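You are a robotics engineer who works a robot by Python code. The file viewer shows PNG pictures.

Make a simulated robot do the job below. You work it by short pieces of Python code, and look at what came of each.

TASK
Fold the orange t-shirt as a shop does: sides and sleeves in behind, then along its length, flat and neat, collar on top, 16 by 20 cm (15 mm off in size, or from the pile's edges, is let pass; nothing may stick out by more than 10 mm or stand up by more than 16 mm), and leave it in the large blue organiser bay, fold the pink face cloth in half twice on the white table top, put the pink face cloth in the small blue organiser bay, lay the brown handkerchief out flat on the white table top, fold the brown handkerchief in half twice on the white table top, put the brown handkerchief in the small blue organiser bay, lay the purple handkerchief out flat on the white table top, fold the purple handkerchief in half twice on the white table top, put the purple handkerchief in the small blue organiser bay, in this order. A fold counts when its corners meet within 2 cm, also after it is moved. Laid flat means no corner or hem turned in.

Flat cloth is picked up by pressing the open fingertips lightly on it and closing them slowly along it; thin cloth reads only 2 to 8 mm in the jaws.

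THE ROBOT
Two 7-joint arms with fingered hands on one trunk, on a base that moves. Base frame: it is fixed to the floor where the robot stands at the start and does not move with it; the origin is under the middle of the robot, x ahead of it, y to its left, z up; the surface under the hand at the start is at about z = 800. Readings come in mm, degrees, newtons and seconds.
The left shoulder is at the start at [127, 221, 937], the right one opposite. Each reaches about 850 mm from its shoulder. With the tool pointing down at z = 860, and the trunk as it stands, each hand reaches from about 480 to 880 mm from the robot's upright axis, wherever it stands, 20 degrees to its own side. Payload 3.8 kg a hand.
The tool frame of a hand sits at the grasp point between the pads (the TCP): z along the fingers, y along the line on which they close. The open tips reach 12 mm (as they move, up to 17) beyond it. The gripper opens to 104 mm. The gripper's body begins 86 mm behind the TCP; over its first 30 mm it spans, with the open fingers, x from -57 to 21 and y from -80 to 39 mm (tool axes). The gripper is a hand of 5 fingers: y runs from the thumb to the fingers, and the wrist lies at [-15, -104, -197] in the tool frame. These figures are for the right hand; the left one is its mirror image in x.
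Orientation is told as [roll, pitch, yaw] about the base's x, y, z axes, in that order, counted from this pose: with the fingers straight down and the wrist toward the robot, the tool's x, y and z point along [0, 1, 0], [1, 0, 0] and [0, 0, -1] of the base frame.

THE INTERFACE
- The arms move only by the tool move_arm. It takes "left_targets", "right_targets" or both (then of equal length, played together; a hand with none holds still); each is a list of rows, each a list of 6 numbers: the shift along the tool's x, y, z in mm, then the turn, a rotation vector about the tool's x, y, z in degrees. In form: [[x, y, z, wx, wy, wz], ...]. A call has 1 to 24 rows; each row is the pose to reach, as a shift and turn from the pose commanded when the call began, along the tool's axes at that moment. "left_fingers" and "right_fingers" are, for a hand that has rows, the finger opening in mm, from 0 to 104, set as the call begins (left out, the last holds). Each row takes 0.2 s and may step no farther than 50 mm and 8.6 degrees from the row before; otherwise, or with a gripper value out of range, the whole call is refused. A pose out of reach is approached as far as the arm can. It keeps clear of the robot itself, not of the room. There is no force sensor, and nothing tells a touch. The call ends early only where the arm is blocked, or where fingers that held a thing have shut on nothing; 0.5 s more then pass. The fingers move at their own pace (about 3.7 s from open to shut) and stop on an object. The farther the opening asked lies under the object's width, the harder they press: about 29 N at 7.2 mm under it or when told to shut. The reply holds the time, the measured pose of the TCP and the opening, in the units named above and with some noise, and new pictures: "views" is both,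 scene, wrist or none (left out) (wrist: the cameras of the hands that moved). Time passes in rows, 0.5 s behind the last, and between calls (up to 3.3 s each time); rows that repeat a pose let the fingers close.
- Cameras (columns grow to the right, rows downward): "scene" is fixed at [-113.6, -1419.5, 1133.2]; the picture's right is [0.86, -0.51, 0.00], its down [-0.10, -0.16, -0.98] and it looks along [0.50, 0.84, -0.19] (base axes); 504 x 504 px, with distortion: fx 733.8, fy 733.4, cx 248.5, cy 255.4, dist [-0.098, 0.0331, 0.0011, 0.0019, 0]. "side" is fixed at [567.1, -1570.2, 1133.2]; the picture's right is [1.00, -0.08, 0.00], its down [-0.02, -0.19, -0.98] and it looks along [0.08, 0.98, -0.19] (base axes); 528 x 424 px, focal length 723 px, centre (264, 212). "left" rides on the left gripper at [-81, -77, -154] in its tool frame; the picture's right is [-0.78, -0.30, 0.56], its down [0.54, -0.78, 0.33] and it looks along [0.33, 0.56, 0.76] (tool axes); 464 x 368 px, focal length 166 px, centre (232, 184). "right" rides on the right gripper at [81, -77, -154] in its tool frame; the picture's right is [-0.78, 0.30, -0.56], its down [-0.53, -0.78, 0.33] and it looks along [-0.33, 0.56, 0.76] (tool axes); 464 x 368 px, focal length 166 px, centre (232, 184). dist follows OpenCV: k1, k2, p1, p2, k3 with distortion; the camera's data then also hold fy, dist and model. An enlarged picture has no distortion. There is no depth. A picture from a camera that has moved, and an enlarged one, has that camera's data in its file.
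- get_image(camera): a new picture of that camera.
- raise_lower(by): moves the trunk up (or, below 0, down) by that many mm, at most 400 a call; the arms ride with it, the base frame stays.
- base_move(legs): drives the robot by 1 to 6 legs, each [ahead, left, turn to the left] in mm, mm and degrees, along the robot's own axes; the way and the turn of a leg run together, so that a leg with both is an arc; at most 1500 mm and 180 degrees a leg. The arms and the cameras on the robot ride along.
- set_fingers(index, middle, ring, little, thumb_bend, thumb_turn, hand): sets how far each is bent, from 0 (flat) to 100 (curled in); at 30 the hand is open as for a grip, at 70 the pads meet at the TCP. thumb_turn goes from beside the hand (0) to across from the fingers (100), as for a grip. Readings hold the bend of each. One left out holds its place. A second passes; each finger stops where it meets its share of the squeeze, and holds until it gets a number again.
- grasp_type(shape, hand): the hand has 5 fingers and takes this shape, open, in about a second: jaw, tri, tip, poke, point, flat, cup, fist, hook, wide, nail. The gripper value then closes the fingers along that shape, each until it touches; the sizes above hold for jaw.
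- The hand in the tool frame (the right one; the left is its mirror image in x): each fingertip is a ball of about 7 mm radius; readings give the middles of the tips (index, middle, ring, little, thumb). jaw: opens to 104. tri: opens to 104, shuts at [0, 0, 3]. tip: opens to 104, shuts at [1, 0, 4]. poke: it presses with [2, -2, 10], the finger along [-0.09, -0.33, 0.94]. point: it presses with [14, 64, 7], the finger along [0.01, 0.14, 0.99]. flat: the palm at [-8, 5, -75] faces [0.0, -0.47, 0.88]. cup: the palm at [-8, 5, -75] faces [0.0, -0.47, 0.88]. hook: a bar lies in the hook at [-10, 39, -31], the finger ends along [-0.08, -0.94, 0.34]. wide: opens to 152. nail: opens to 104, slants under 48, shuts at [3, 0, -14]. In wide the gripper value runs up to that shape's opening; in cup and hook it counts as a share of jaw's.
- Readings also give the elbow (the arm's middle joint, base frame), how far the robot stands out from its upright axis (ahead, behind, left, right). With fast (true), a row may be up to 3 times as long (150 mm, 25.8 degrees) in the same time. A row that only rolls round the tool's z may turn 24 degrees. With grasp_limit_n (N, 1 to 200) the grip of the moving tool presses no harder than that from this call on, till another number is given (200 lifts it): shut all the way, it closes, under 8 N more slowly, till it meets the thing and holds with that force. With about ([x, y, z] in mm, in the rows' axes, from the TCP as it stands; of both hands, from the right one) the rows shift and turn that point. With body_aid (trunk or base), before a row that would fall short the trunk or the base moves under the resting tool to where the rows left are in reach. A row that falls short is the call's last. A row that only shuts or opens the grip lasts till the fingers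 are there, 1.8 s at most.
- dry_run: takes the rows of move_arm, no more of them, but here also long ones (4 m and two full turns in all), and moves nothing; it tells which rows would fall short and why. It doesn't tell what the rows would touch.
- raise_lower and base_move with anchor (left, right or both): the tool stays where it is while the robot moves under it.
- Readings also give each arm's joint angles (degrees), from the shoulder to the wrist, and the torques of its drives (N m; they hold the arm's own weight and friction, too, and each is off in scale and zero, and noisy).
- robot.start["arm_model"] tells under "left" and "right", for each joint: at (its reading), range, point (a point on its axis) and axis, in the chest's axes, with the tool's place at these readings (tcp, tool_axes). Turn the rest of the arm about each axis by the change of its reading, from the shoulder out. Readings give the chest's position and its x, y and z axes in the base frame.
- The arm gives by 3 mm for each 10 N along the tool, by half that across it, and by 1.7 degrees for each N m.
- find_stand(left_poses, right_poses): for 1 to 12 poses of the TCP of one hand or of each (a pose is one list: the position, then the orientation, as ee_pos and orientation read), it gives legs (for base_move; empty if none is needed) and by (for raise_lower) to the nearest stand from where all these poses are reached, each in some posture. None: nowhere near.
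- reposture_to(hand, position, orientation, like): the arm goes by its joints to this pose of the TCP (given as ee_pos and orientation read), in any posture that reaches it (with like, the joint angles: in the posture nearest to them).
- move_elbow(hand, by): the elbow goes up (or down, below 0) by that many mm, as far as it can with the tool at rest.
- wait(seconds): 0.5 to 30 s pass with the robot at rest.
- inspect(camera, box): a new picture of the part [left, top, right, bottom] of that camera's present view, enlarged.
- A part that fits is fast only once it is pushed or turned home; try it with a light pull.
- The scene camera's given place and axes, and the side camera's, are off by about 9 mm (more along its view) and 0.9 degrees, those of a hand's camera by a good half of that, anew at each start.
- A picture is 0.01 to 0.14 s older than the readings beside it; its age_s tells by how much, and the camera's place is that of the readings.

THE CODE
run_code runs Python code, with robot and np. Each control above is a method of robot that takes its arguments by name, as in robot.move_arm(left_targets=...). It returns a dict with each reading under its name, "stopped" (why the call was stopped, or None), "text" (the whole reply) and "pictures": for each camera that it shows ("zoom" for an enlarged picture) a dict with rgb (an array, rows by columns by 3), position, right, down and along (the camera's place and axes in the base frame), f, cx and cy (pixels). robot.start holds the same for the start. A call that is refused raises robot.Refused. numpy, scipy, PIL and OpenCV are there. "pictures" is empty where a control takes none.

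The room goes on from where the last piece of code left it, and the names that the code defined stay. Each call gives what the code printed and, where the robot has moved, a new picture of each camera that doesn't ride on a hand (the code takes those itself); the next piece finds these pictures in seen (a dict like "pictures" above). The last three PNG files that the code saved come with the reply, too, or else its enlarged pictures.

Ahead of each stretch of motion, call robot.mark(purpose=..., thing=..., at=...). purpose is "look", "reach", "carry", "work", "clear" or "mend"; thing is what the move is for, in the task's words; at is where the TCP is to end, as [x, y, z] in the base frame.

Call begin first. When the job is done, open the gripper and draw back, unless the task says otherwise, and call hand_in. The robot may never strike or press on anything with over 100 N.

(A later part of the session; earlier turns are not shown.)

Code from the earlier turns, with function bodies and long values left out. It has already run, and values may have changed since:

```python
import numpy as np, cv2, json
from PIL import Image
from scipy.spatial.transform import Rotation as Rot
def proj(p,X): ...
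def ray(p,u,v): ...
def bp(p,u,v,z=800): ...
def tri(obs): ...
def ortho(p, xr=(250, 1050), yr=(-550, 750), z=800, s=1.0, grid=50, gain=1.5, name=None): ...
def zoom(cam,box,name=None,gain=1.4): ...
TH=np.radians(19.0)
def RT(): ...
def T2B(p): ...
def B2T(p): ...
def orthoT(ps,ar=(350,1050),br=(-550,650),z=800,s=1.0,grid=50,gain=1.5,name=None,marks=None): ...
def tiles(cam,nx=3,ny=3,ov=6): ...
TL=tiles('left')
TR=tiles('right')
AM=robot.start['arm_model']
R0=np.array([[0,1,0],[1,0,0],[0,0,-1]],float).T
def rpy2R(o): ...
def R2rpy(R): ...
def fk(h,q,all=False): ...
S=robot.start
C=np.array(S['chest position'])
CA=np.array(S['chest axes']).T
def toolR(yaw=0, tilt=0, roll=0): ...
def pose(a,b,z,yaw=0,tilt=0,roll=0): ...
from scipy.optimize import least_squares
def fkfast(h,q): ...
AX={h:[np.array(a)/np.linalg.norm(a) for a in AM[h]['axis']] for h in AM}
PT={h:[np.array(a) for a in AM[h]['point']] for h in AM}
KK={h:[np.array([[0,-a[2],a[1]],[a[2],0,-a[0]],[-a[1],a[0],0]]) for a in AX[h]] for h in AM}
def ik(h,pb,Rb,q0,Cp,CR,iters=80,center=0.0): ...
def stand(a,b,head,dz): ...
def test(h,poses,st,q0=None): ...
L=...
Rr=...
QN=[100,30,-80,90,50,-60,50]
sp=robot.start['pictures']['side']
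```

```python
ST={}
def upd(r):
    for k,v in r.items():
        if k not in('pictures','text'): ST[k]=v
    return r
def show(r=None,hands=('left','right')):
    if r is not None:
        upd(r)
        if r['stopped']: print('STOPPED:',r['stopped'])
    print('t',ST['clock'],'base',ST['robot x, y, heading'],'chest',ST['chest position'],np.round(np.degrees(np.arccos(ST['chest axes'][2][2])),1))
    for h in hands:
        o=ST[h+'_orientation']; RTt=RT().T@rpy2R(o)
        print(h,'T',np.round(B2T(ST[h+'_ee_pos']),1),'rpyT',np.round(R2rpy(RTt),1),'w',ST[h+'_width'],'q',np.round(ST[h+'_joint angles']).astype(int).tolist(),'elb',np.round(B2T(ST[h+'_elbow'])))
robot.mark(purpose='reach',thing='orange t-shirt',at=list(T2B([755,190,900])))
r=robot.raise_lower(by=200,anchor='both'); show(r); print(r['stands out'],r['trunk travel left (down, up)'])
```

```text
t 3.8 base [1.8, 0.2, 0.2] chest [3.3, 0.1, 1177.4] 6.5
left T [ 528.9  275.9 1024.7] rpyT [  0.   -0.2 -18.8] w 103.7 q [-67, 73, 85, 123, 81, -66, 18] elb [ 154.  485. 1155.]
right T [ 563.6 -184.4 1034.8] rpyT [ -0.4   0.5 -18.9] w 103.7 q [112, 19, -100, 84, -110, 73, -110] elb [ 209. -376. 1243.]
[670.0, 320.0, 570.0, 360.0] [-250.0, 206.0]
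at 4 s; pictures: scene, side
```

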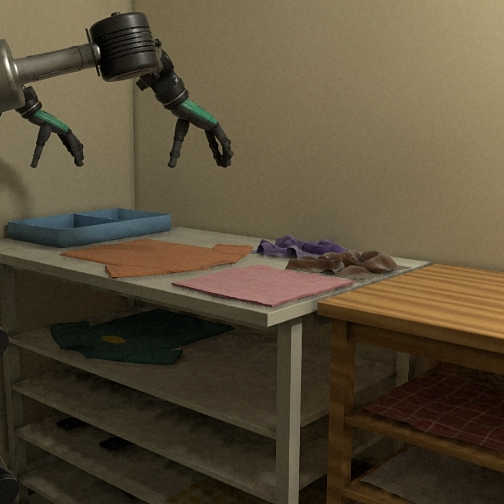

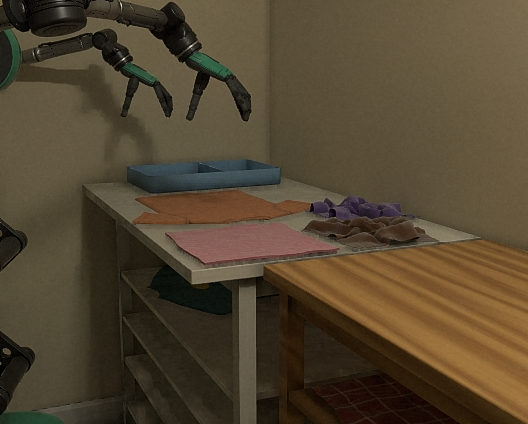

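```python
P1={}
for c in ['left','right']:
    P1[c]=robot.get_image(camera=c)['pictures'][c]
zl=zoom('left',[300,220,464,368],'z1.png',2.5); zr=zoom('right',[0,260,200,368],'z2.png',2.5)
zs=zoom('scene',[0,330,180,504],'z3.png',2.5)
```

```text
at 4 s; pictures: z1.png, z2.png, z3.png
```

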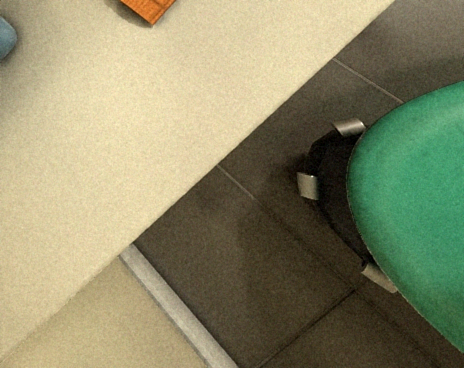

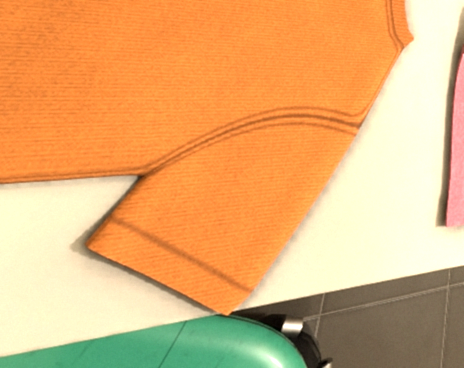

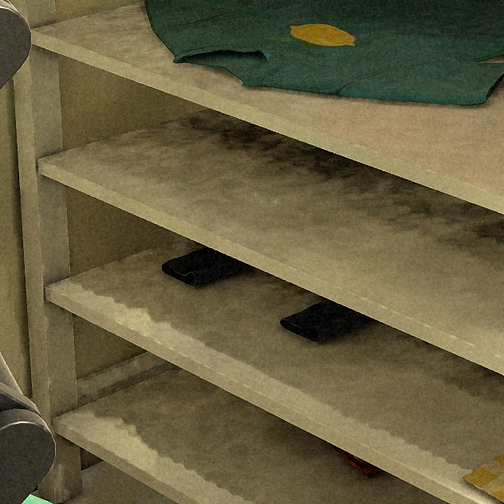

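```python
a=ortho(P1['left'],xr=(-100,500),yr=(-400,500),z=340,s=0.7,gain=2.5); b=ortho(P1['right'],xr=(-100,500),yr=(-400,500),z=340,s=0.7,gain=2)
c=ortho(P1['left'],xr=(-100,500),yr=(-400,500),z=100,s=0.7,gain=2.5); d=ortho(P1['right'],xr=(-100,500),yr=(-400,500),z=100,s=0.7,gain=2)
Image.fromarray(np.vstack([np.hstack([a,b]),np.hstack([c,d])])).save('o.png')
sc=seen['scene']; sd=seen['side']
# table front leg (right) and shelf edge
print(B2T(tri([(sc,289,322),(sd,243,281)])[0]), tri([(sc,267,313),(sd,191,268)]), B2T(tri([(sc,267,313),(sd,191,268)])[0]))
print('skirting',B2T(bp(zl,130,250,0)),B2T(bp(zl,235,362,0)),B2T(bp(zl,120,255,80)))
zz=zoom('side',[0,330,130,424],'z1.png',2.5)
```

```text
[ 493.98610441 -502.52207176  758.28860837] (array([ 539.34217411, -381.86759564,  803.72631014]), [array([-0.2, -3.3]), array([-0.2,  3.4])]) [ 385.63411586 -536.65554134  803.72631014]
skirting [313.04115719 554.49390604   0.        ] [118.49945315 537.80880747   0.        ] [325.10595037 554.24868504  80.        ]
at 4 s; pictures: o.png, z1.png
```

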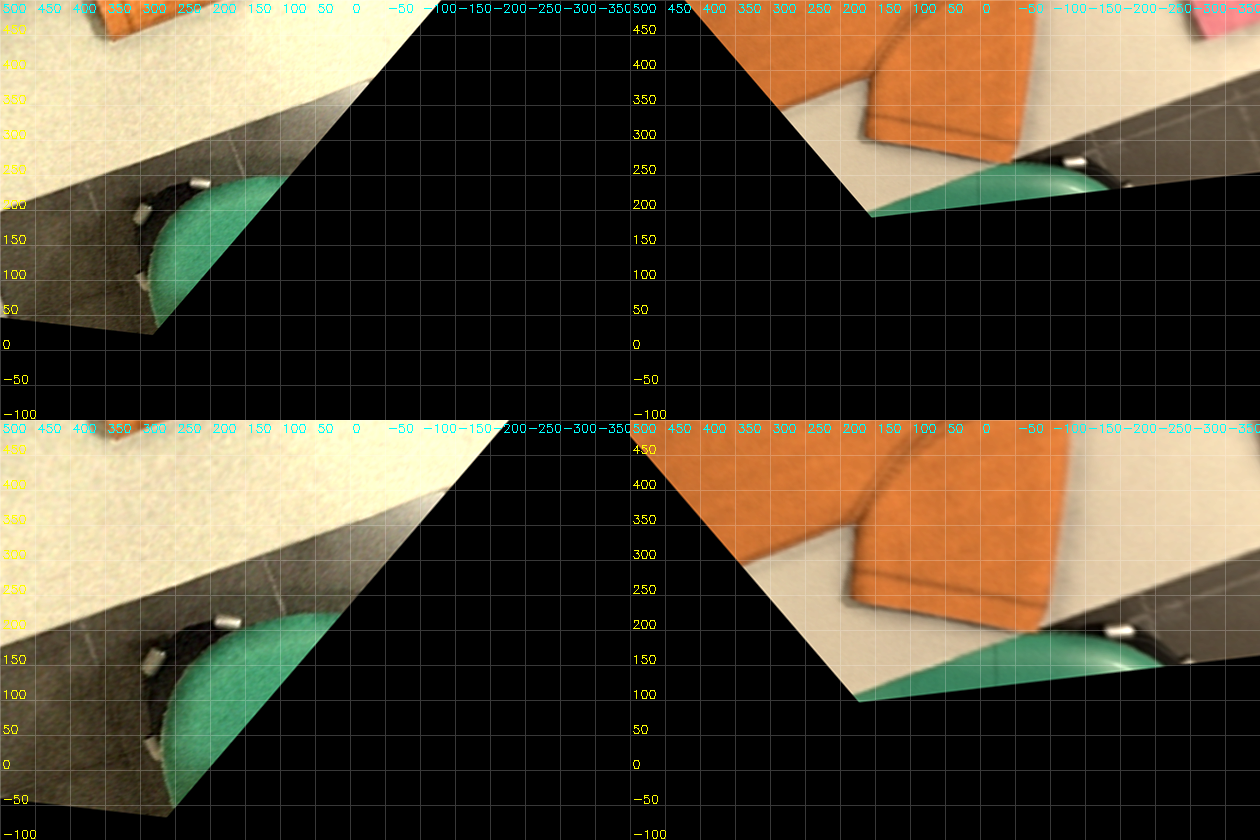

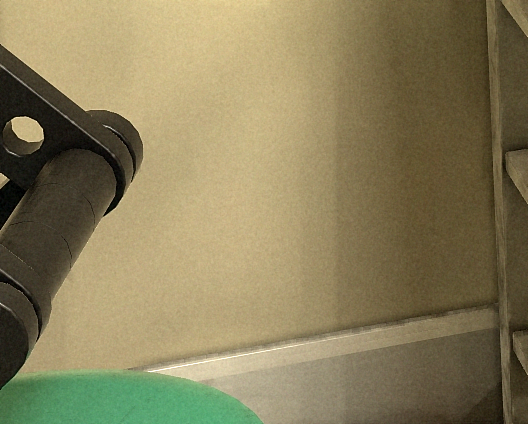

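```python
r=robot.base_move(legs=[[88,-12,18.8]]); show(r); print(B2T(list(r['robot x, y, heading'][:2])+[0]),r['stands out'])
P2={c:robot.get_image(camera=c)['pictures'][c] for c in ['left','right']}
TL2=tiles('left'); TR2=tiles('right')
r=robot.raise_lower(by=-70); show(r)
orthoT(TL2,ar=(330,1080),br=(-300,700),s=1.0,name='ol.png'); orthoT(TR2,ar=(330,1080),br=(-600,400),s=1.0,name='or.png');
```

```text
t 5.6 base [88.3, 0.5, 18.4] chest [92.8, 4.1, 1177.4] 6.6
left T [ 498.7  404.  1024.9] rpyT [ 0.  -0.2 -0.2] w 103.7 q [-67, 73, 85, 123, 81, -66, 18] elb [  76.  483. 1155.]
right T [ 679.   -21.  1034.9] rpyT [-0.5  0.5 -0.3] w 103.7 q [112, 19, -100, 84, -110, 73, -110] elb [ 403. -315. 1243.]
[ 83.6520743  -28.27490875   0.        ] [670.0, 390.0, 570.0, 360.0]
t 7.0 base [88.4, 0.5, 18.4] chest [115.8, 11.5, 1103.4] 11.6
left T [497.9 403.8 956.7] rpyT [ 0.  -0.3 -0.1] w 103.7 q [-15, 61, 53, 127, 72, -87, 12] elb [117. 460. 978.]
right T [678.2 -21.9 967.6] rpyT [-0.3  0.1 -0.3] w 103.7 q [113, 22, -93, 91, -114, 79, -108] elb [ 428. -330. 1151.]
at 7 s; pictures: scene, side, ol.png, or.png
```

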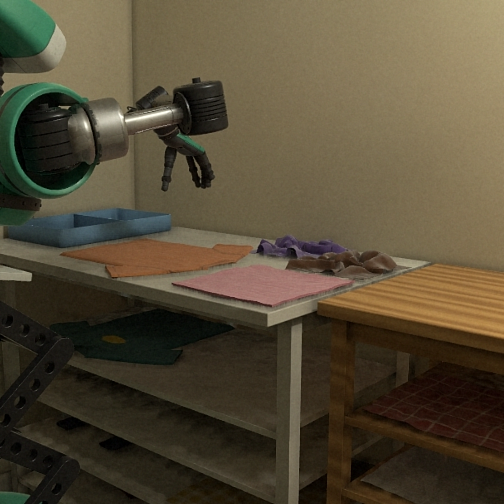

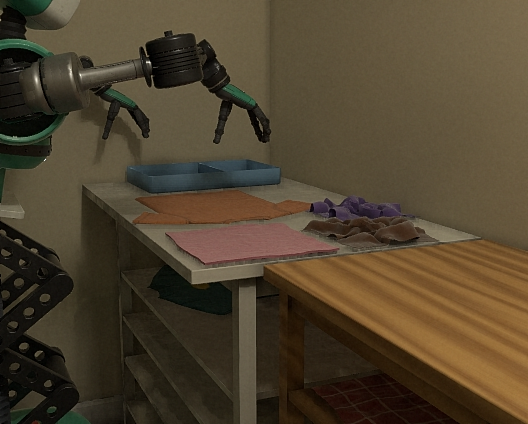

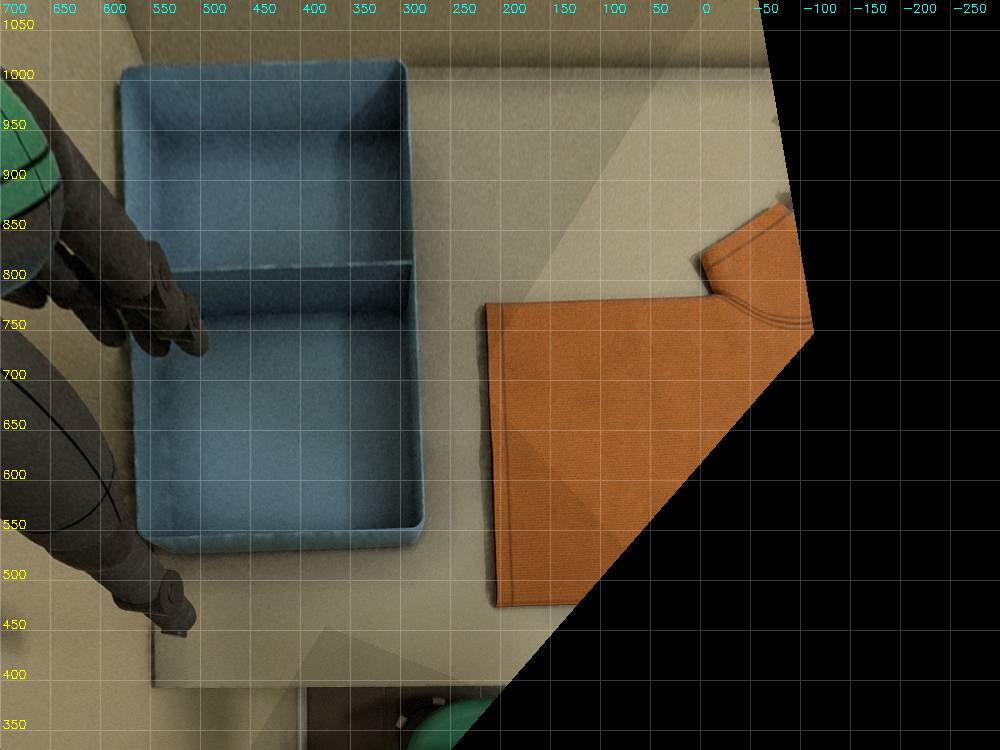

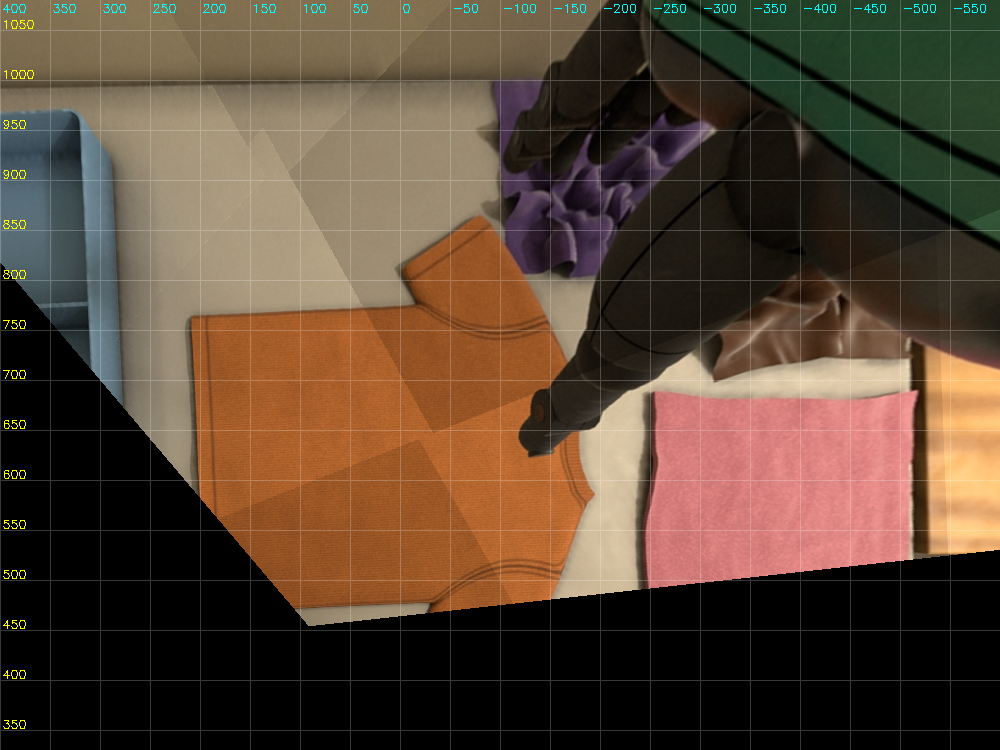

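```python
from scipy.spatial.transform import Slerp
from scipy.interpolate import PchipInterpolator
CMD={}
def sync(hs=('left','right')):
    for h in hs: CMD[h]=(np.array(ST[h+'_ee_pos'],float),rpy2R(ST[h+'_orientation']))
sync()
def chest(): return np.array(ST['chest position']),np.array(ST['chest axes']).T
def W6(h):
    p,R=CMD[h]; M=(Rot.from_euler('z',-np.degrees(TH),degrees=True).as_matrix()@R)
    # M = Rz(yaw) R0 Rx(-tilt) Ry(roll)
    e=Rot.from_matrix(R0.T@M).as_euler('ZXY',degrees=True)
    return np.r_[B2T(p),-e[0],-e[1],e[2]]
def full(w): 
    w=list(w); return np.array(w+[0]*(6-len(w)),float)
def rows_for(h,W):
    p0,R0c=CMD[h]; rows=[]
    for w in W:
        w=full(w); p=T2B(w[:3]); R=toolR(*w[3:])
        rows.append([float(x) for x in np.r_[R0c.T@(p-p0),Rot.from_matrix(R0c.T@R).as_rotvec(degrees=True)]])
    return rows
def path(h,wps,n,ease=True,start=None):
    # smooth path through waypoints, n rows
    P_=np.array([W6(h) if start is None else full(start)]+[full(w) for w in wps])
    d=np.linalg.norm(np.diff(P_[:,:3],axis=0),axis=1)+3*np.linalg.norm(np.diff(P_[:,3:],axis=0),axis=1)+1e-3
    s=np.r_[0,np.cumsum(d)]/d.sum()
    f=PchipInterpolator(s,P_,axis=0)
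    t=np.arange(1,n+1)/n
    if ease: t=0.5*t+0.5*(0.5-0.5*np.cos(np.pi*t))
    return f(t)
LAST={}
def go(L=None,R=None,lf=None,rf=None,views='wrist',quiet=False,dry=False,**kw):
    a={}
    for h,W,f in(('left',L,lf),('right',R,rf)):
        if W is not None:
            a[h+'_targets']=rows_for(h,W)
            if f is not None and not dry: a[h+'_fingers']=f
    if dry:
        r=robot.dry_run(**a); print(r['text']); return r
    if views: a['views']=views
    r=robot.move_arm(**a,**kw); upd(r)
    for h,W in(('left',L),('right',R)):
        if W is not None:
            w=full(W[-1]); CMD[h]=(T2B(w[:3]),toolR(*w[3:]))
    for c,p in r['pictures'].items(): LAST[c]=p
    if r['stopped'] or 'short' in r['text']: print('!!',r['text'][:600])
    if not quiet:
        show(None,[h for h,W in(('left',L),('right',R)) if W is not None])
        for h,W in(('left',L),('right',R)):
            if W is not None: print('   ',h,'meas-cmd',np.round(B2T(np.array(ST[h+'_ee_pos'])-CMD[h][0]),1),'tips',np.round(np.array(ST[h+'_fingertips'])[[0,1,2,4]],1).tolist(),'tq',ST[h+'_joint torques'])
    return r
def jpath(h,q1,n=11):
    Cp,CR=chest(); q0=np.array(ST[h+'_joint angles'])
    for t in np.linspace(0,1,n):
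        p,R,pts,_=fkfast(h,q0+(np.array(q1)-q0)*t)
        cam=p+R@np.array([81 if h=='right' else -81,-77,-154])
        print('tcp',np.round(B2T(Cp+CR@p)),'cam',np.round(B2T(Cp+CR@cam)),'wrist',np.round(B2T(Cp+CR@pts[5])),'elb',np.round(B2T(Cp+CR@pts[3])))
print(W6('left'),W6('right'))
ps=pose(770,-70,950); q,ep,er,pts=ik('right',ps[:3],rpy2R(ps[3:]),QN,*chest()); print(np.round(q),ep,er); jpath('right',q); qR=q
for ps_ in L[:4]: test('left',[ps_],chest(),q0=QN)
for ps_ in Rr[:4]: test('right',[ps_],chest(),q0=QN)
```

```text
[ 4.97890972e+02  4.03802278e+02  9.56700000e+02 -1.00000000e-01
  3.00000000e-01  1.86360626e-17] [ 6.78220432e+02 -2.19001244e+01  9.67600000e+02 -3.00000000e-01
 -1.00000000e-01 -3.00000000e-01]
[102.  19. -81.  70.  58. -75.  52.] 0.006475815733616978 0.0015288373283158041
tcp [678. -22. 968.] cam [ 601.   60. 1122.] wrist [ 573.  -35. 1165.] elb [ 427. -330. 1151.]
tcp [648.  62. 977.] cam [ 620.   64. 1165.] wrist [ 583.  -39. 1166.] elb [ 428. -329. 1146.]
tcp [ 632.  129. 1028.] cam [ 653.   43. 1196.] wrist [ 593.  -42. 1166.] elb [ 429. -327. 1142.]
tcp [ 645.  163. 1101.] cam [ 692.    6. 1198.] wrist [ 602.  -46. 1165.] elb [ 431. -326. 1137.]
tcp [ 689.  159. 1168.] cam [ 718.  -29. 1169.] wrist [ 612.  -51. 1164.] elb [ 432. -325. 1132.]
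tcp [ 750.  122. 1204.] cam [ 722.  -48. 1124.] wrist [ 621.  -55. 1163.] elb [ 433. -323. 1127.]
tcp [ 810.   67. 1198.] cam [ 706.  -45. 1084.] wrist [ 630.  -61. 1161.] elb [ 434. -322. 1122.]
tcp [ 850.    9. 1152.] cam [ 683.  -26. 1067.] wrist [ 639.  -66. 1158.] elb [ 434. -321. 1117.]
tcp [ 856.  -36. 1081.] cam [ 669.   -3. 1074.] wrist [ 648.  -72. 1155.] elb [ 435. -319. 1112.]
tcp [ 827.  -62. 1007.] cam [ 673.   11. 1092.] wrist [ 657.  -78. 1151.] elb [ 435. -318. 1107.]
tcp [770. -70. 950.] cam [ 693.   11. 1104.] wrist [ 665.  -85. 1147.] elb [ 436. -317. 1101.]
l [755. 190. 812.] err 0 0 [ 88.  46. -85.  83.  55. -56.  47.] elbow [ 374.  381. 1046.]
l [640. 190. 825.] err 0 0 [ 64.  70. -90. 125. -34. -60. 109.] elbow [ 257.  457. 1018.]
l [490. 185. 812.] err 8 2 [ 88.  80. -96. 142.  39. -67.  73.] elbow [ 230.  476. 1074.]
l [610. 185. 825.] err 0 0 [ 92.  45. -85.  82.  85. -90.  38.] elbow [ 380.  377. 1061.]
r [840. -70. 812.] err 0 0 [ 91.   1. -84.  31.  57. -53.  39.] elbow [ 439. -224. 1047.]
r [570. -70. 825.] err 0 0 [  70.   38. -103.  127.  -31.  -93.  100.] elbow [ 358. -407.  961.]
r [425. -90. 812.] err 12 3 [  94.   38. -104.  142.   39.  -95.  106.] elbow [ 393. -409. 1057.]
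r [690. -90. 825.] err 0 0 [ 95.   6. -85.  38.  84. -90.  32.] elbow [ 442. -252. 1063.]
at 7 s; pictures: none, as the robot has not moved
```

```python
P3={c:robot.get_image(camera=c)['pictures'][c] for c in ['left','right']}
TL3=tiles('left'); TR3=tiles('right')
robot.mark(purpose='reach',thing='orange t-shirt',at=ps[:3])
try:
    r=robot.reposture_to(hand='right',position=[float(x) for x in ps[:3]],orientation=[float(x) for x in ps[3:]],like=[float(x) for x in qR]); show(r); print(r['text'][:300])
    CMD['right']=(np.array(ps[:3]),rpy2R(ps[3:]))
except robot.Refused as e: print('refused',e)
```

```text
t 12.8 base [88.2, 0.5, 18.4] chest [115.7, 11.6, 1103.6] 11.5
left T [497.5 403.8 955.3] rpyT [ 0.  -0.2 -0.1] w 103.7 q [-15, 60, 53, 127, 72, -87, 12] elb [116. 460. 978.]
right T [770.  -70.2 949.6] rpyT [-0.1  0.1 -0. ] w 103.8 q [101, 19, -80, 70, 57, -76, 52] elb [ 436. -315. 1097.]
clock: 12.8
left_ee_pos: [338.9, 543.8, 955.3]
left_orientation: [0.0, -0.2, 18.9]
left_width: 103.7
left_shape: jaw
left_bend: [30.0, 30.0, 30.0, 30.0, 30.0, 97.0]
left_fingertips: [[-5.1, 58.9, 3.2], [10.7, 59.7, 4.7], [28.4, 59.5, 1.0], [43.1, 56.9, -17.9], [-0.6, -59.0, 1.6]]
left_joint angles:
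at 13 s; pictures: scene, side, 078_zoom.png, 079_zoom.png, 080_zoom.png
```

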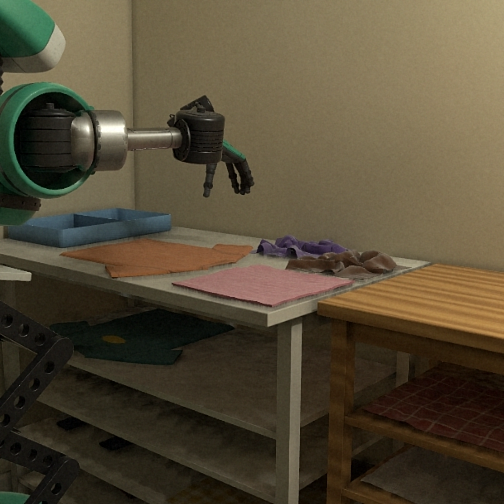

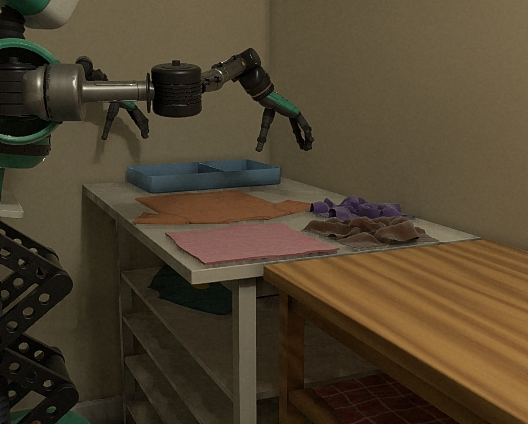

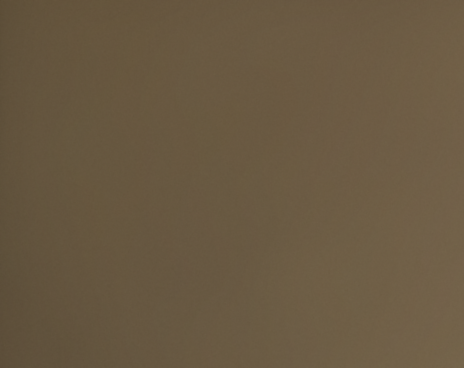

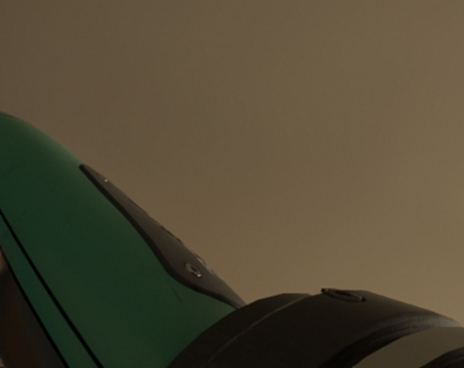

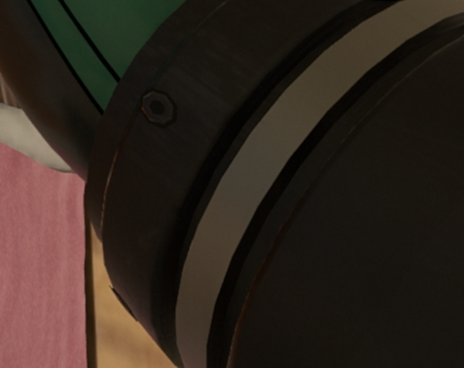

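```python
TR4=tiles('right')
robot.mark(purpose='reach',thing='orange t-shirt',at=list(T2B([748,190,815])))
Lp=path('left',[[640,280,935],[745,190,875]],13); Rp=path('right',[[825,-68,875]],13)
r=go(Lp,Rp,lf=34,rf=34)
TL5=tiles('left'); TR5=tiles('right')
orthoT(TL5,ar=(430,1030),br=(-250,450),s=1.5,z=802,name='ol.png'); orthoT(TR5,ar=(430,1030),br=(-350,350),s=1.5,z=802,name='or.png');
```

```text
t 16.0 base [88.2, 0.5, 18.4] chest [115.6, 11.6, 1103.8] 11.5
left T [744.4 189.1 873.8] rpyT [-0.3 -0.  -0.2] w 34.7 q [-48, 143, 41, 88, 84, -37, 57] elb [ 376.  355. 1200.]
right T [825.2 -68.1 874.7] rpyT [-0.1  0.1 -0. ] w 33.1 q [95, 7, -80, 46, 55, -63, 43] elb [ 443. -258. 1068.]
    left meas-cmd [-0.6 -0.9 -1.2] tips [[-6.0, 24.0, 4.2], [10.6, 23.4, 3.9], [27.1, 25.2, -0.4], [0.3, -25.4, 3.5]] tq [11.18, 1.39, 8.01, -2.68, -0.67, 0.4, 0.04]
    right meas-cmd [ 0.2 -0.1 -0.3] tips [[6.3, 24.8, 4.3], [-10.8, 24.1, 3.4], [-27.3, 25.9, -0.1], [0.0, -25.8, 2.4]] tq [16.39, 0.78, 6.9, 2.23, -0.56, 0.69, 0.11]
at 16 s; pictures: scene, side, ol.png, or.png
```

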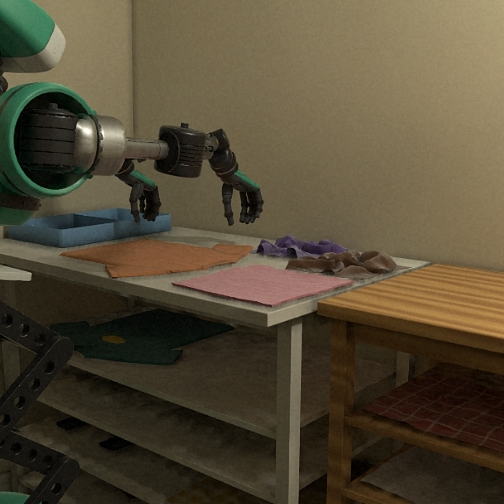

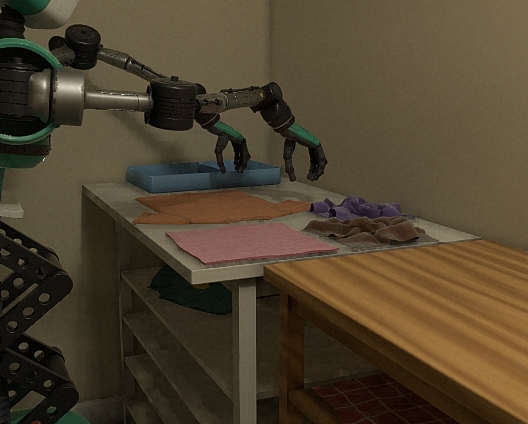

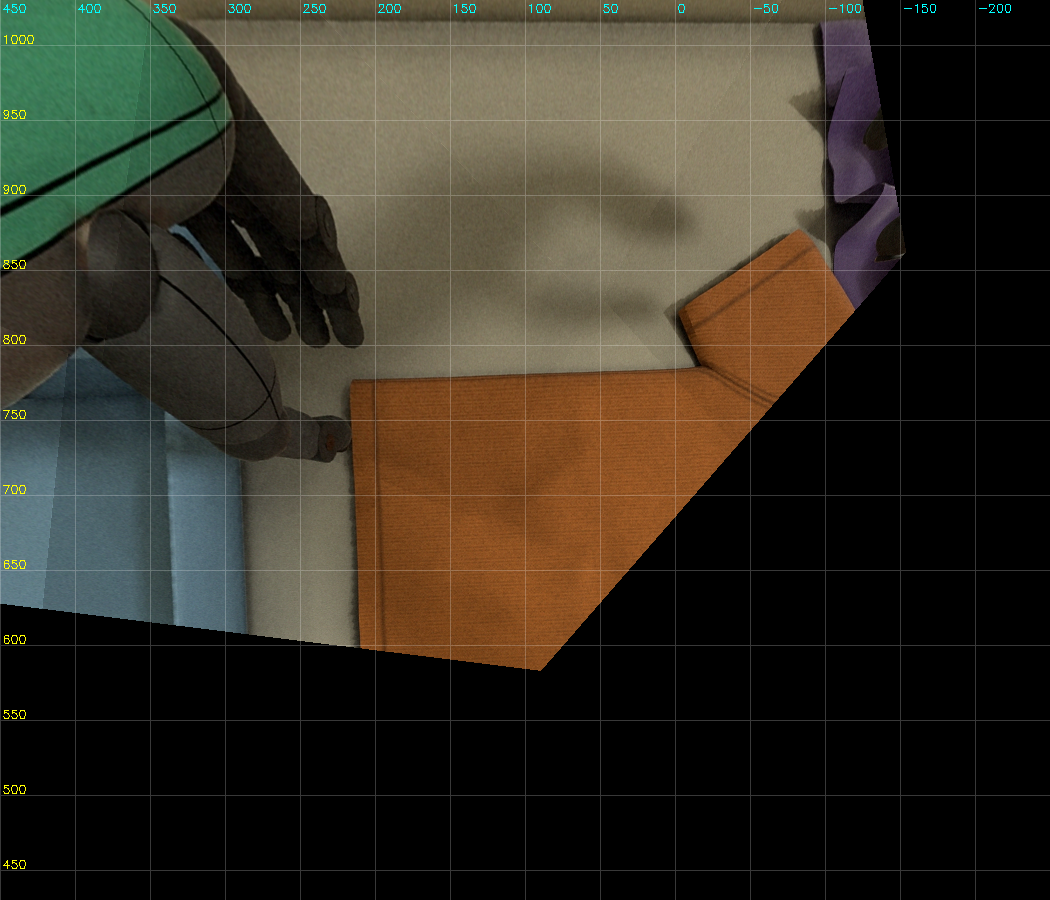

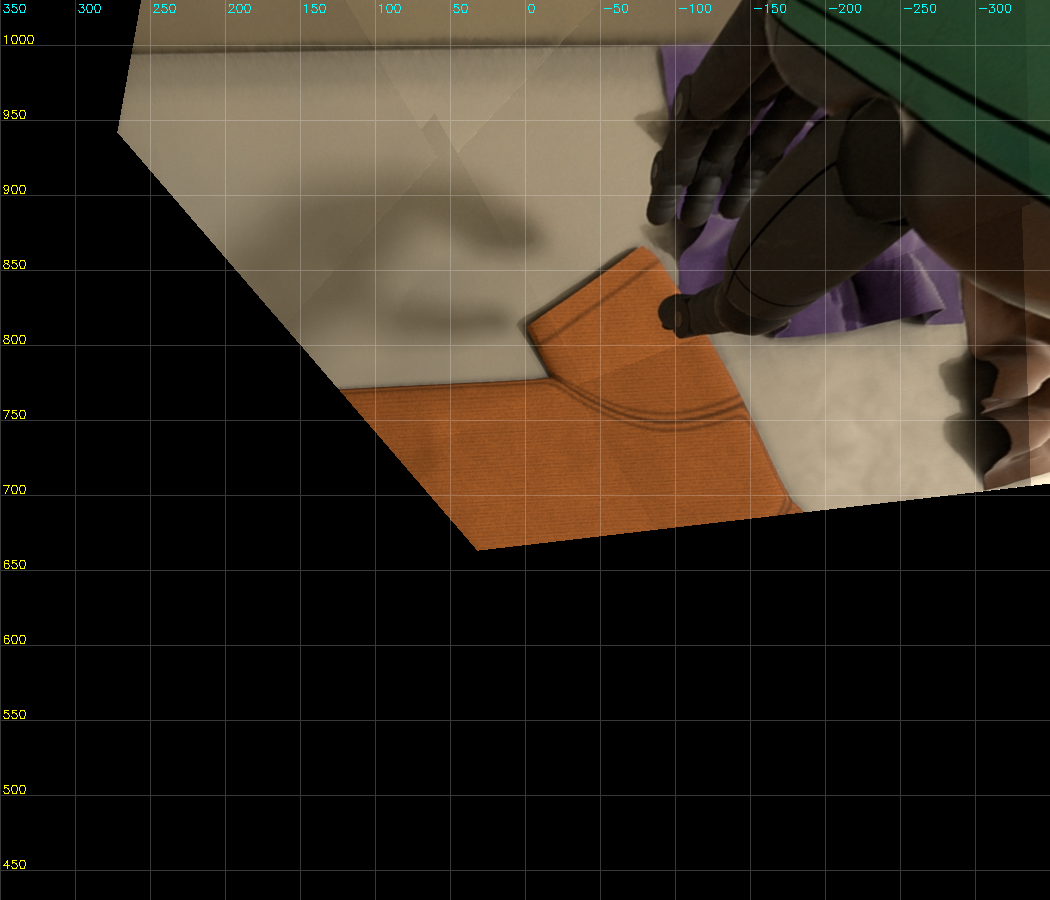

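```python
def toolpose(h,S_=None):
    S_=ST if S_ is None else S_
    return np.array(S_[h+'_ee_pos'],float),rpy2R(S_[h+'_orientation'])
def tipsW(h,S_=None):
    S_=ST if S_ is None else S_
    p,R=toolpose(h,S_); return p+np.array(S_[h+'_fingertips'])@R.T
def tipzoom(h,half=45,name=None,gain=2.2,corr=None,draw=True,centre=None):
    p0=robot.get_image(camera=h)['pictures'][h]
    c=proj(p0,toolpose(h)[0] if centre is None else centre); 
    box=[int(max(0,c[0]-half*1.26)),int(max(0,c[1]-half)),int(min(464,c[0]+half*1.26)),int(min(368,c[1]+half))]
    p=robot.inspect(camera=h,box=box)['pictures']['zoom']
    if corr: p=corr(p,h)
    im=np.clip(255*(p['rgb']/255.)**0.75*gain*0.62,0,255).astype(np.uint8); im=cv2.resize(im,None,fx=2,fy=2,interpolation=cv2.INTER_CUBIC)
    if draw:
        for t in tipsW(h):
            uv=proj(p,t); rad=7*p['f']/((t-p['position'])@p['along'])
            cv2.circle(im,(int(uv[0]*2),int(uv[1]*2)),int(rad*2),(0,255,0),1)
    if name: Image.fromarray(im).save(name)
    return p,im
ZL5,_=tipzoom('left',name='z1.png'); ZR5,_=tipzoom('right',name='z2.png'); ST5=dict(ST)
```

```text
at 16 s; pictures: z1.png, z2.png
```

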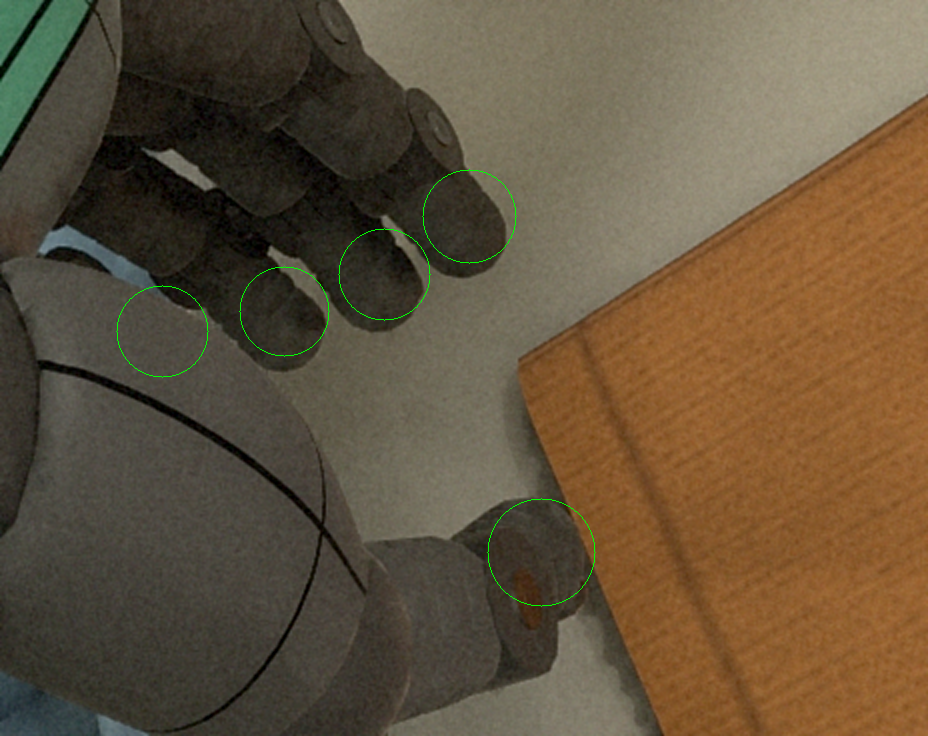

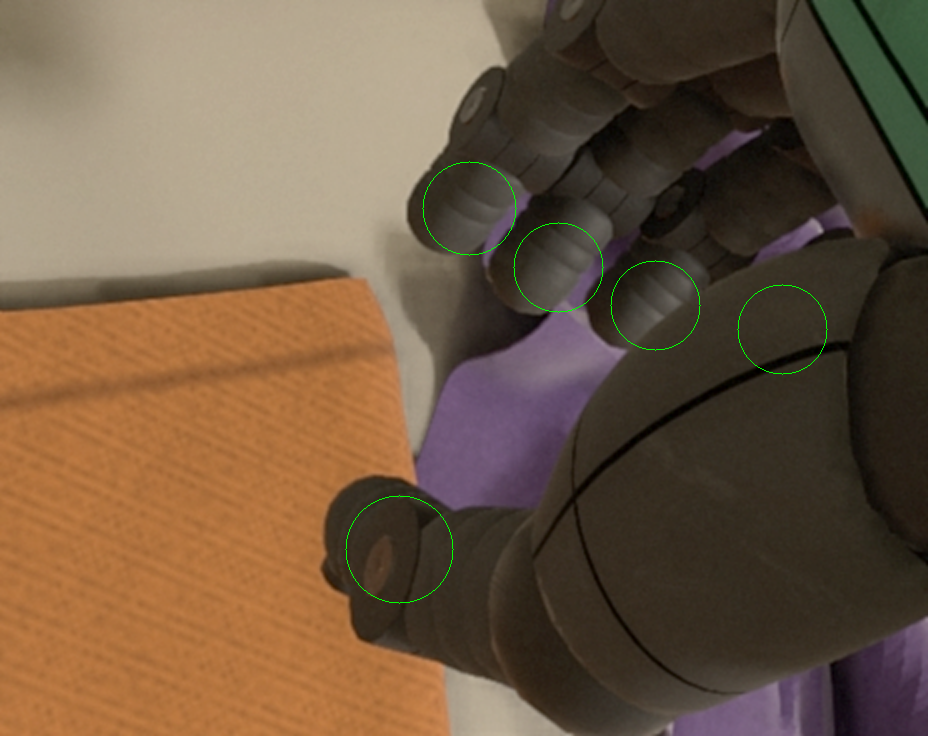

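```python
LM={'hemF':(772,211),'hemN':(472,203),'pitF':(781,-16),'slF1':(817,-3),'slF2':(870,-82),'colF':(685,-190),'colN':(587,-194),'pitN':(478,-30),'slN1':(441,-17),'slN2':(393,-103),'pink1':(690,-256),'pink2':(426,-250),'pink3':(690,-516),'pink4':(426,-508)}
views={'L0':('left',TL),'L2':('left',TL2),'L3':('left',TL3),'L5':('left',TL5),'R0':('right',TR),'R2':('right',TR2),'R3':('right',TR3),'R4':('right',TR4),'R5':('right',TR5)}
HP=25;SS=3
rowsI=[]
PATCH={}
for vn,(h,T_) in views.items():
    row=[]
    for ln,(a,b) in LM.items():
        im=orthoT(T_,ar=(a-HP,a+HP),br=(b-HP,b+HP),z=802,s=SS,grid=0,gain=1.5)[:150,:150]; PATCH[vn,ln]=im.copy()
        im=cv2.resize(im,(100,100)); cv2.putText(im,vn+ln,(0,10),cv2.FONT_HERSHEY_SIMPLEX,0.35,(255,255,0),1); row.append(im)
    rowsI.append(np.hstack(row))
Image.fromarray(np.vstack(rowsI)).save('o.png')
```

```text
at 16 s; pictures: o.png
```

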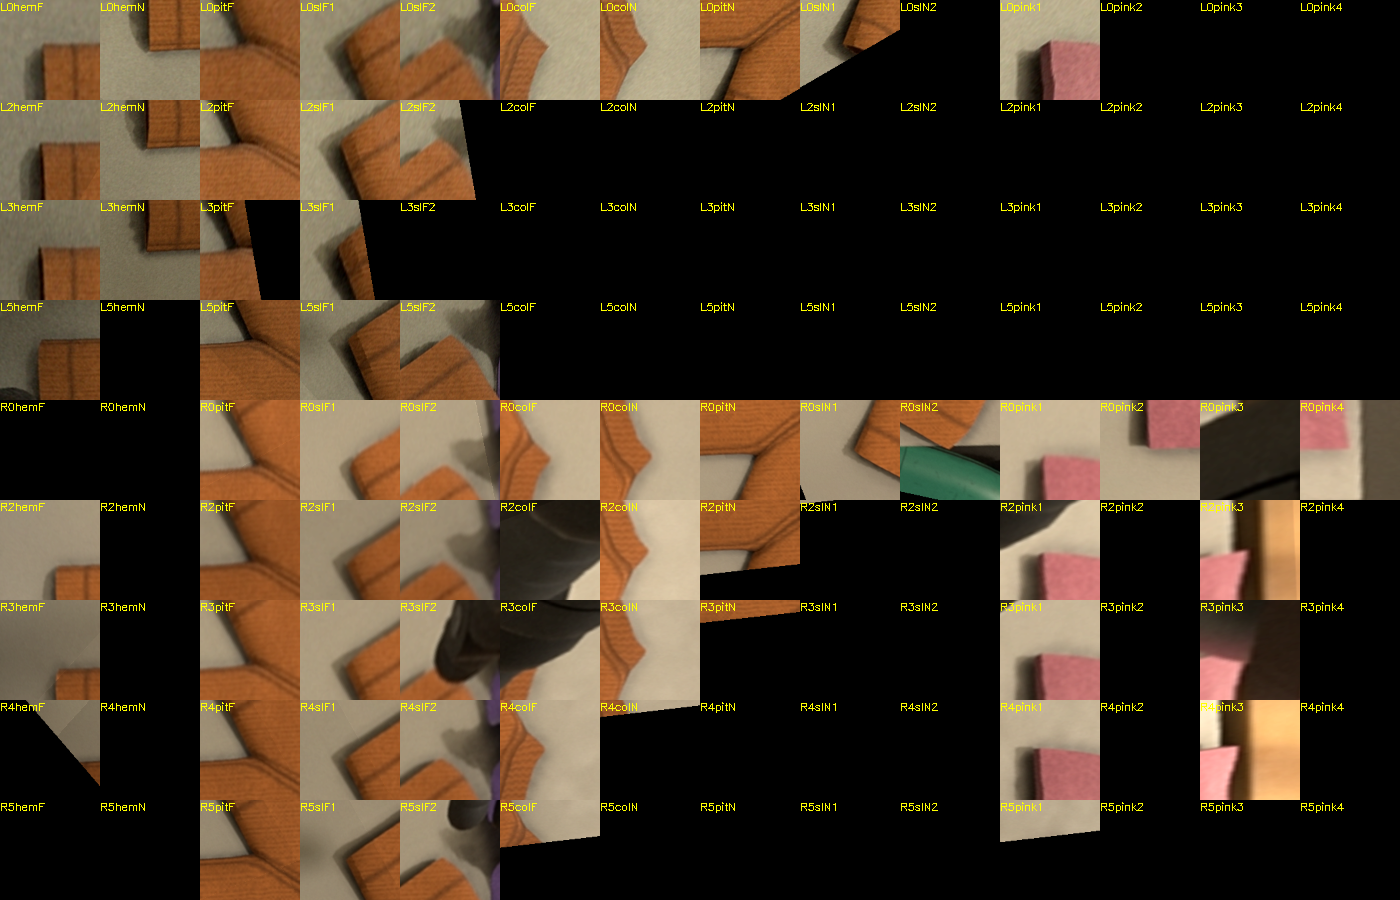

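```python
OBS={'L0':dict(hemF=(44,44),hemN=(50,51),pitF=(46,41),slF1=(45,38),slF2=(52,38),colF=(48,46),colN=(47,46),pitN=(45,48),slN1=(46,46),pink1=(49,41)),
'L2':dict(hemF=(43,42),hemN=(48,48),pitF=(46,41),slF1=(43,42),slF2=(46,38)),
'L3':dict(hemF=(43,47),hemN=(49,51),pitF=(44,47)),
'L5':dict(hemF=(41,39),pitF=(50,42),slF1=(50,39),slF2=(52,36)),
'R0':dict(pitF=(52,65),slF1=(50,62),slF2=(46,65),colF=(50,59),colN=(52,56),pitN=(53,54),slN1=(56,51),slN2=(50,49),pink1=(44,56),pink2=(48,48),pink4=(50,49)),
'R2':dict(hemF=(55,66),pitF=(50,61),slF1=(49,60),slF2=(46,63),colN=(49,52),pitN=(51,49),pink1=(42,53),pink3=(49,50)),
'R3':dict(hemF=(56,70),pitF=(50,65),slF1=(48,64),colN=(46,54),pink1=(40,54)),
'R4':dict(pitF=(47,58),slF1=(45,58),slF2=(41,59),colF=(45,49),pink1=(39,49),pink3=(39,46)),
'R5':dict(pitF=(47,56),slF1=(46,55),slF2=(42,58))}
def camM(p): return np.array([p['right'],p['down'],p['along']]).T
CAL={'left':np.zeros(6),'right':np.zeros(6)}
def corr(p,h,x=None):
    x=CAL[h] if x is None else x
    M=camM(p); q=dict(p); q['position']=p['position']+M@x[:3]; M2=M@Rot.from_rotvec(x[3:],degrees=True).as_matrix()
    q['right'],q['down'],q['along']=M2.T; return q
RAYS=[]
for vn,o in OBS.items():
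    h,T_=views[vn]; p=T_[4]
    for ln,(u,v) in o.items():
        X=T2B([LM[ln][0]+25-v/2,LM[ln][1]+25-u/2,802]); d=camM(p).T@(X-p['position']); RAYS.append((vn,h,ln,p,d/np.linalg.norm(d)))
TIPOBS={'left':(ZL5,[(463,234),(380,289),(282,327)]),'right':(ZR5,[(451,211),(531,268),(634,307)])}
lns=list(LM); vns=list(OBS)
def res(x,rep=False):
    cal={'left':x[:6],'right':x[6:12]}; z=x[12]; m=x[13:15]; lm=x[15:15+2*len(lns)].reshape(-1,2); vo=x[15+2*len(lns):].reshape(-1,6)
    out=[]
    for vn,h,ln,p,d in RAYS:
        q=corr(p,h,cal[h]); v=vo[vns.index(vn)]; dw=Rot.from_rotvec(v[3:],degrees=True).apply(camM(q)@d); o=q['position']+v[:3]
        zz=z+(2 if 'pink' in ln else 0); X=B2T(o+dw*(zz-o[2])/dw[2]); out+=list((X[:2]-lm[lns.index(ln)])/0.8)
    n=len(out)
    for h,(p,uvs) in TIPOBS.items():
        q=corr(p,h,cal[h]); tw=tipsW(h,ST5)
        for t,uv in zip(tw,uvs):
            out+=list((proj(q,t)*2+m*[1 if h=='left' else -1,1]-uv)/4)
    out+=list(m/7)
    for h in cal: out+=list(cal[h][:3]/3.2)+list(cal[h][3:]/0.4)
    out+=list((vo[:,:3]/1.0).ravel())+list((vo[:,3:]/0.15).ravel())+[(z-803)/6]
    if rep: print('rms',np.std(out[:n])*0.8); print(np.round(vo,1))
    return np.array(out)
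x0=np.r_[np.zeros(12),803,0,0,np.array([LM[l] for l in lns]).ravel(),np.zeros(6*len(vns))]
sol=least_squares(res,x0); x=sol.x; res(x,True)
CAL['left']=x[:6]; CAL['right']=x[6:12]
print(np.round(x[:15],2)); print(np.round(np.sqrt(np.diag(np.linalg.inv(sol.jac.T@sol.jac)))[:15],2))
LMf={l:np.round(v,1) for l,v in zip(lns,x[15:15+2*len(lns)].reshape(-1,2))}; print(LMf)
```

```text
rms 0.47020519766412017
[[ 0.6  0.2 -0.3 -0.  -0.   0. ]
 [-0.3 -0.2  0.  -0.   0.  -0. ]
 [-0.   0.   0.4 -0.  -0.1 -0. ]
 [-2.5 -0.9 -1.9 -0.1  0.3  0.1]
 [-0.   0.6 -0.6  0.1  0.1  0. ]
 [ 0.3  0.5  0.7  0.1 -0.   0.1]
 [ 0.9  1.1  0.9  0.1 -0.1  0. ]
 [ 0.3 -0.5  0.5 -0.1 -0.1 -0.1]
 [ 0.7 -0.9  0.3 -0.1 -0.1 -0. ]]
[-7.6000e-01 -1.9400e+00  1.0700e+00 -1.4000e-01  6.0000e-01  2.6000e-01
  2.0700e+00 -1.0800e+00 -4.3400e+00 -9.0000e-02  2.8000e-01  6.1000e-01
  8.0208e+02  3.1700e+00  2.7000e+00]
[1.09 1.11 1.71 0.17 0.18 0.14 1.18 1.1  1.75 0.2  0.21 0.17 2.05 5.46
 5.77]
{'hemF': array([770.9, 211.3]), 'hemN': array([470.5, 201.3]), 'pitF': array([779.5, -16.5]), 'slF1': array([816.5,  -2.9]), 'slF2': array([868.9, -82.5]), 'colF': array([ 683. , -190.8]), 'colN': array([ 585.1, -194.2]), 'pitN': array([477.3, -28.7]), 'slN1': array([441.1, -16.7]), 'slN2': array([ 393.4, -100. ]), 'pink1': array([ 688.1, -253.6]), 'pink2': array([ 426.2, -246.8]), 'pink3': array([ 686.5, -517.3]), 'pink4': array([ 423.2, -506.4])}
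at 16 s; pictures: none, as the robot has not moved
```

```python
z1=zoom('side',[300,190,370,245],None); z2=zoom('side',[360,195,440,255],None); z3=zoom('scene',[250,215,330,295],None)
for i,z in enumerate([z1,z2,z3]):
    Image.fromarray(cv2.resize(np.clip(z['rgb']*1.7,0,255).astype(np.uint8),None,fx=2,fy=2,interpolation=cv2.INTER_CUBIC)).save(f'z{i+1}.png')
```

```text
at 16 s; pictures: z1.png, z2.png, z3.png
```

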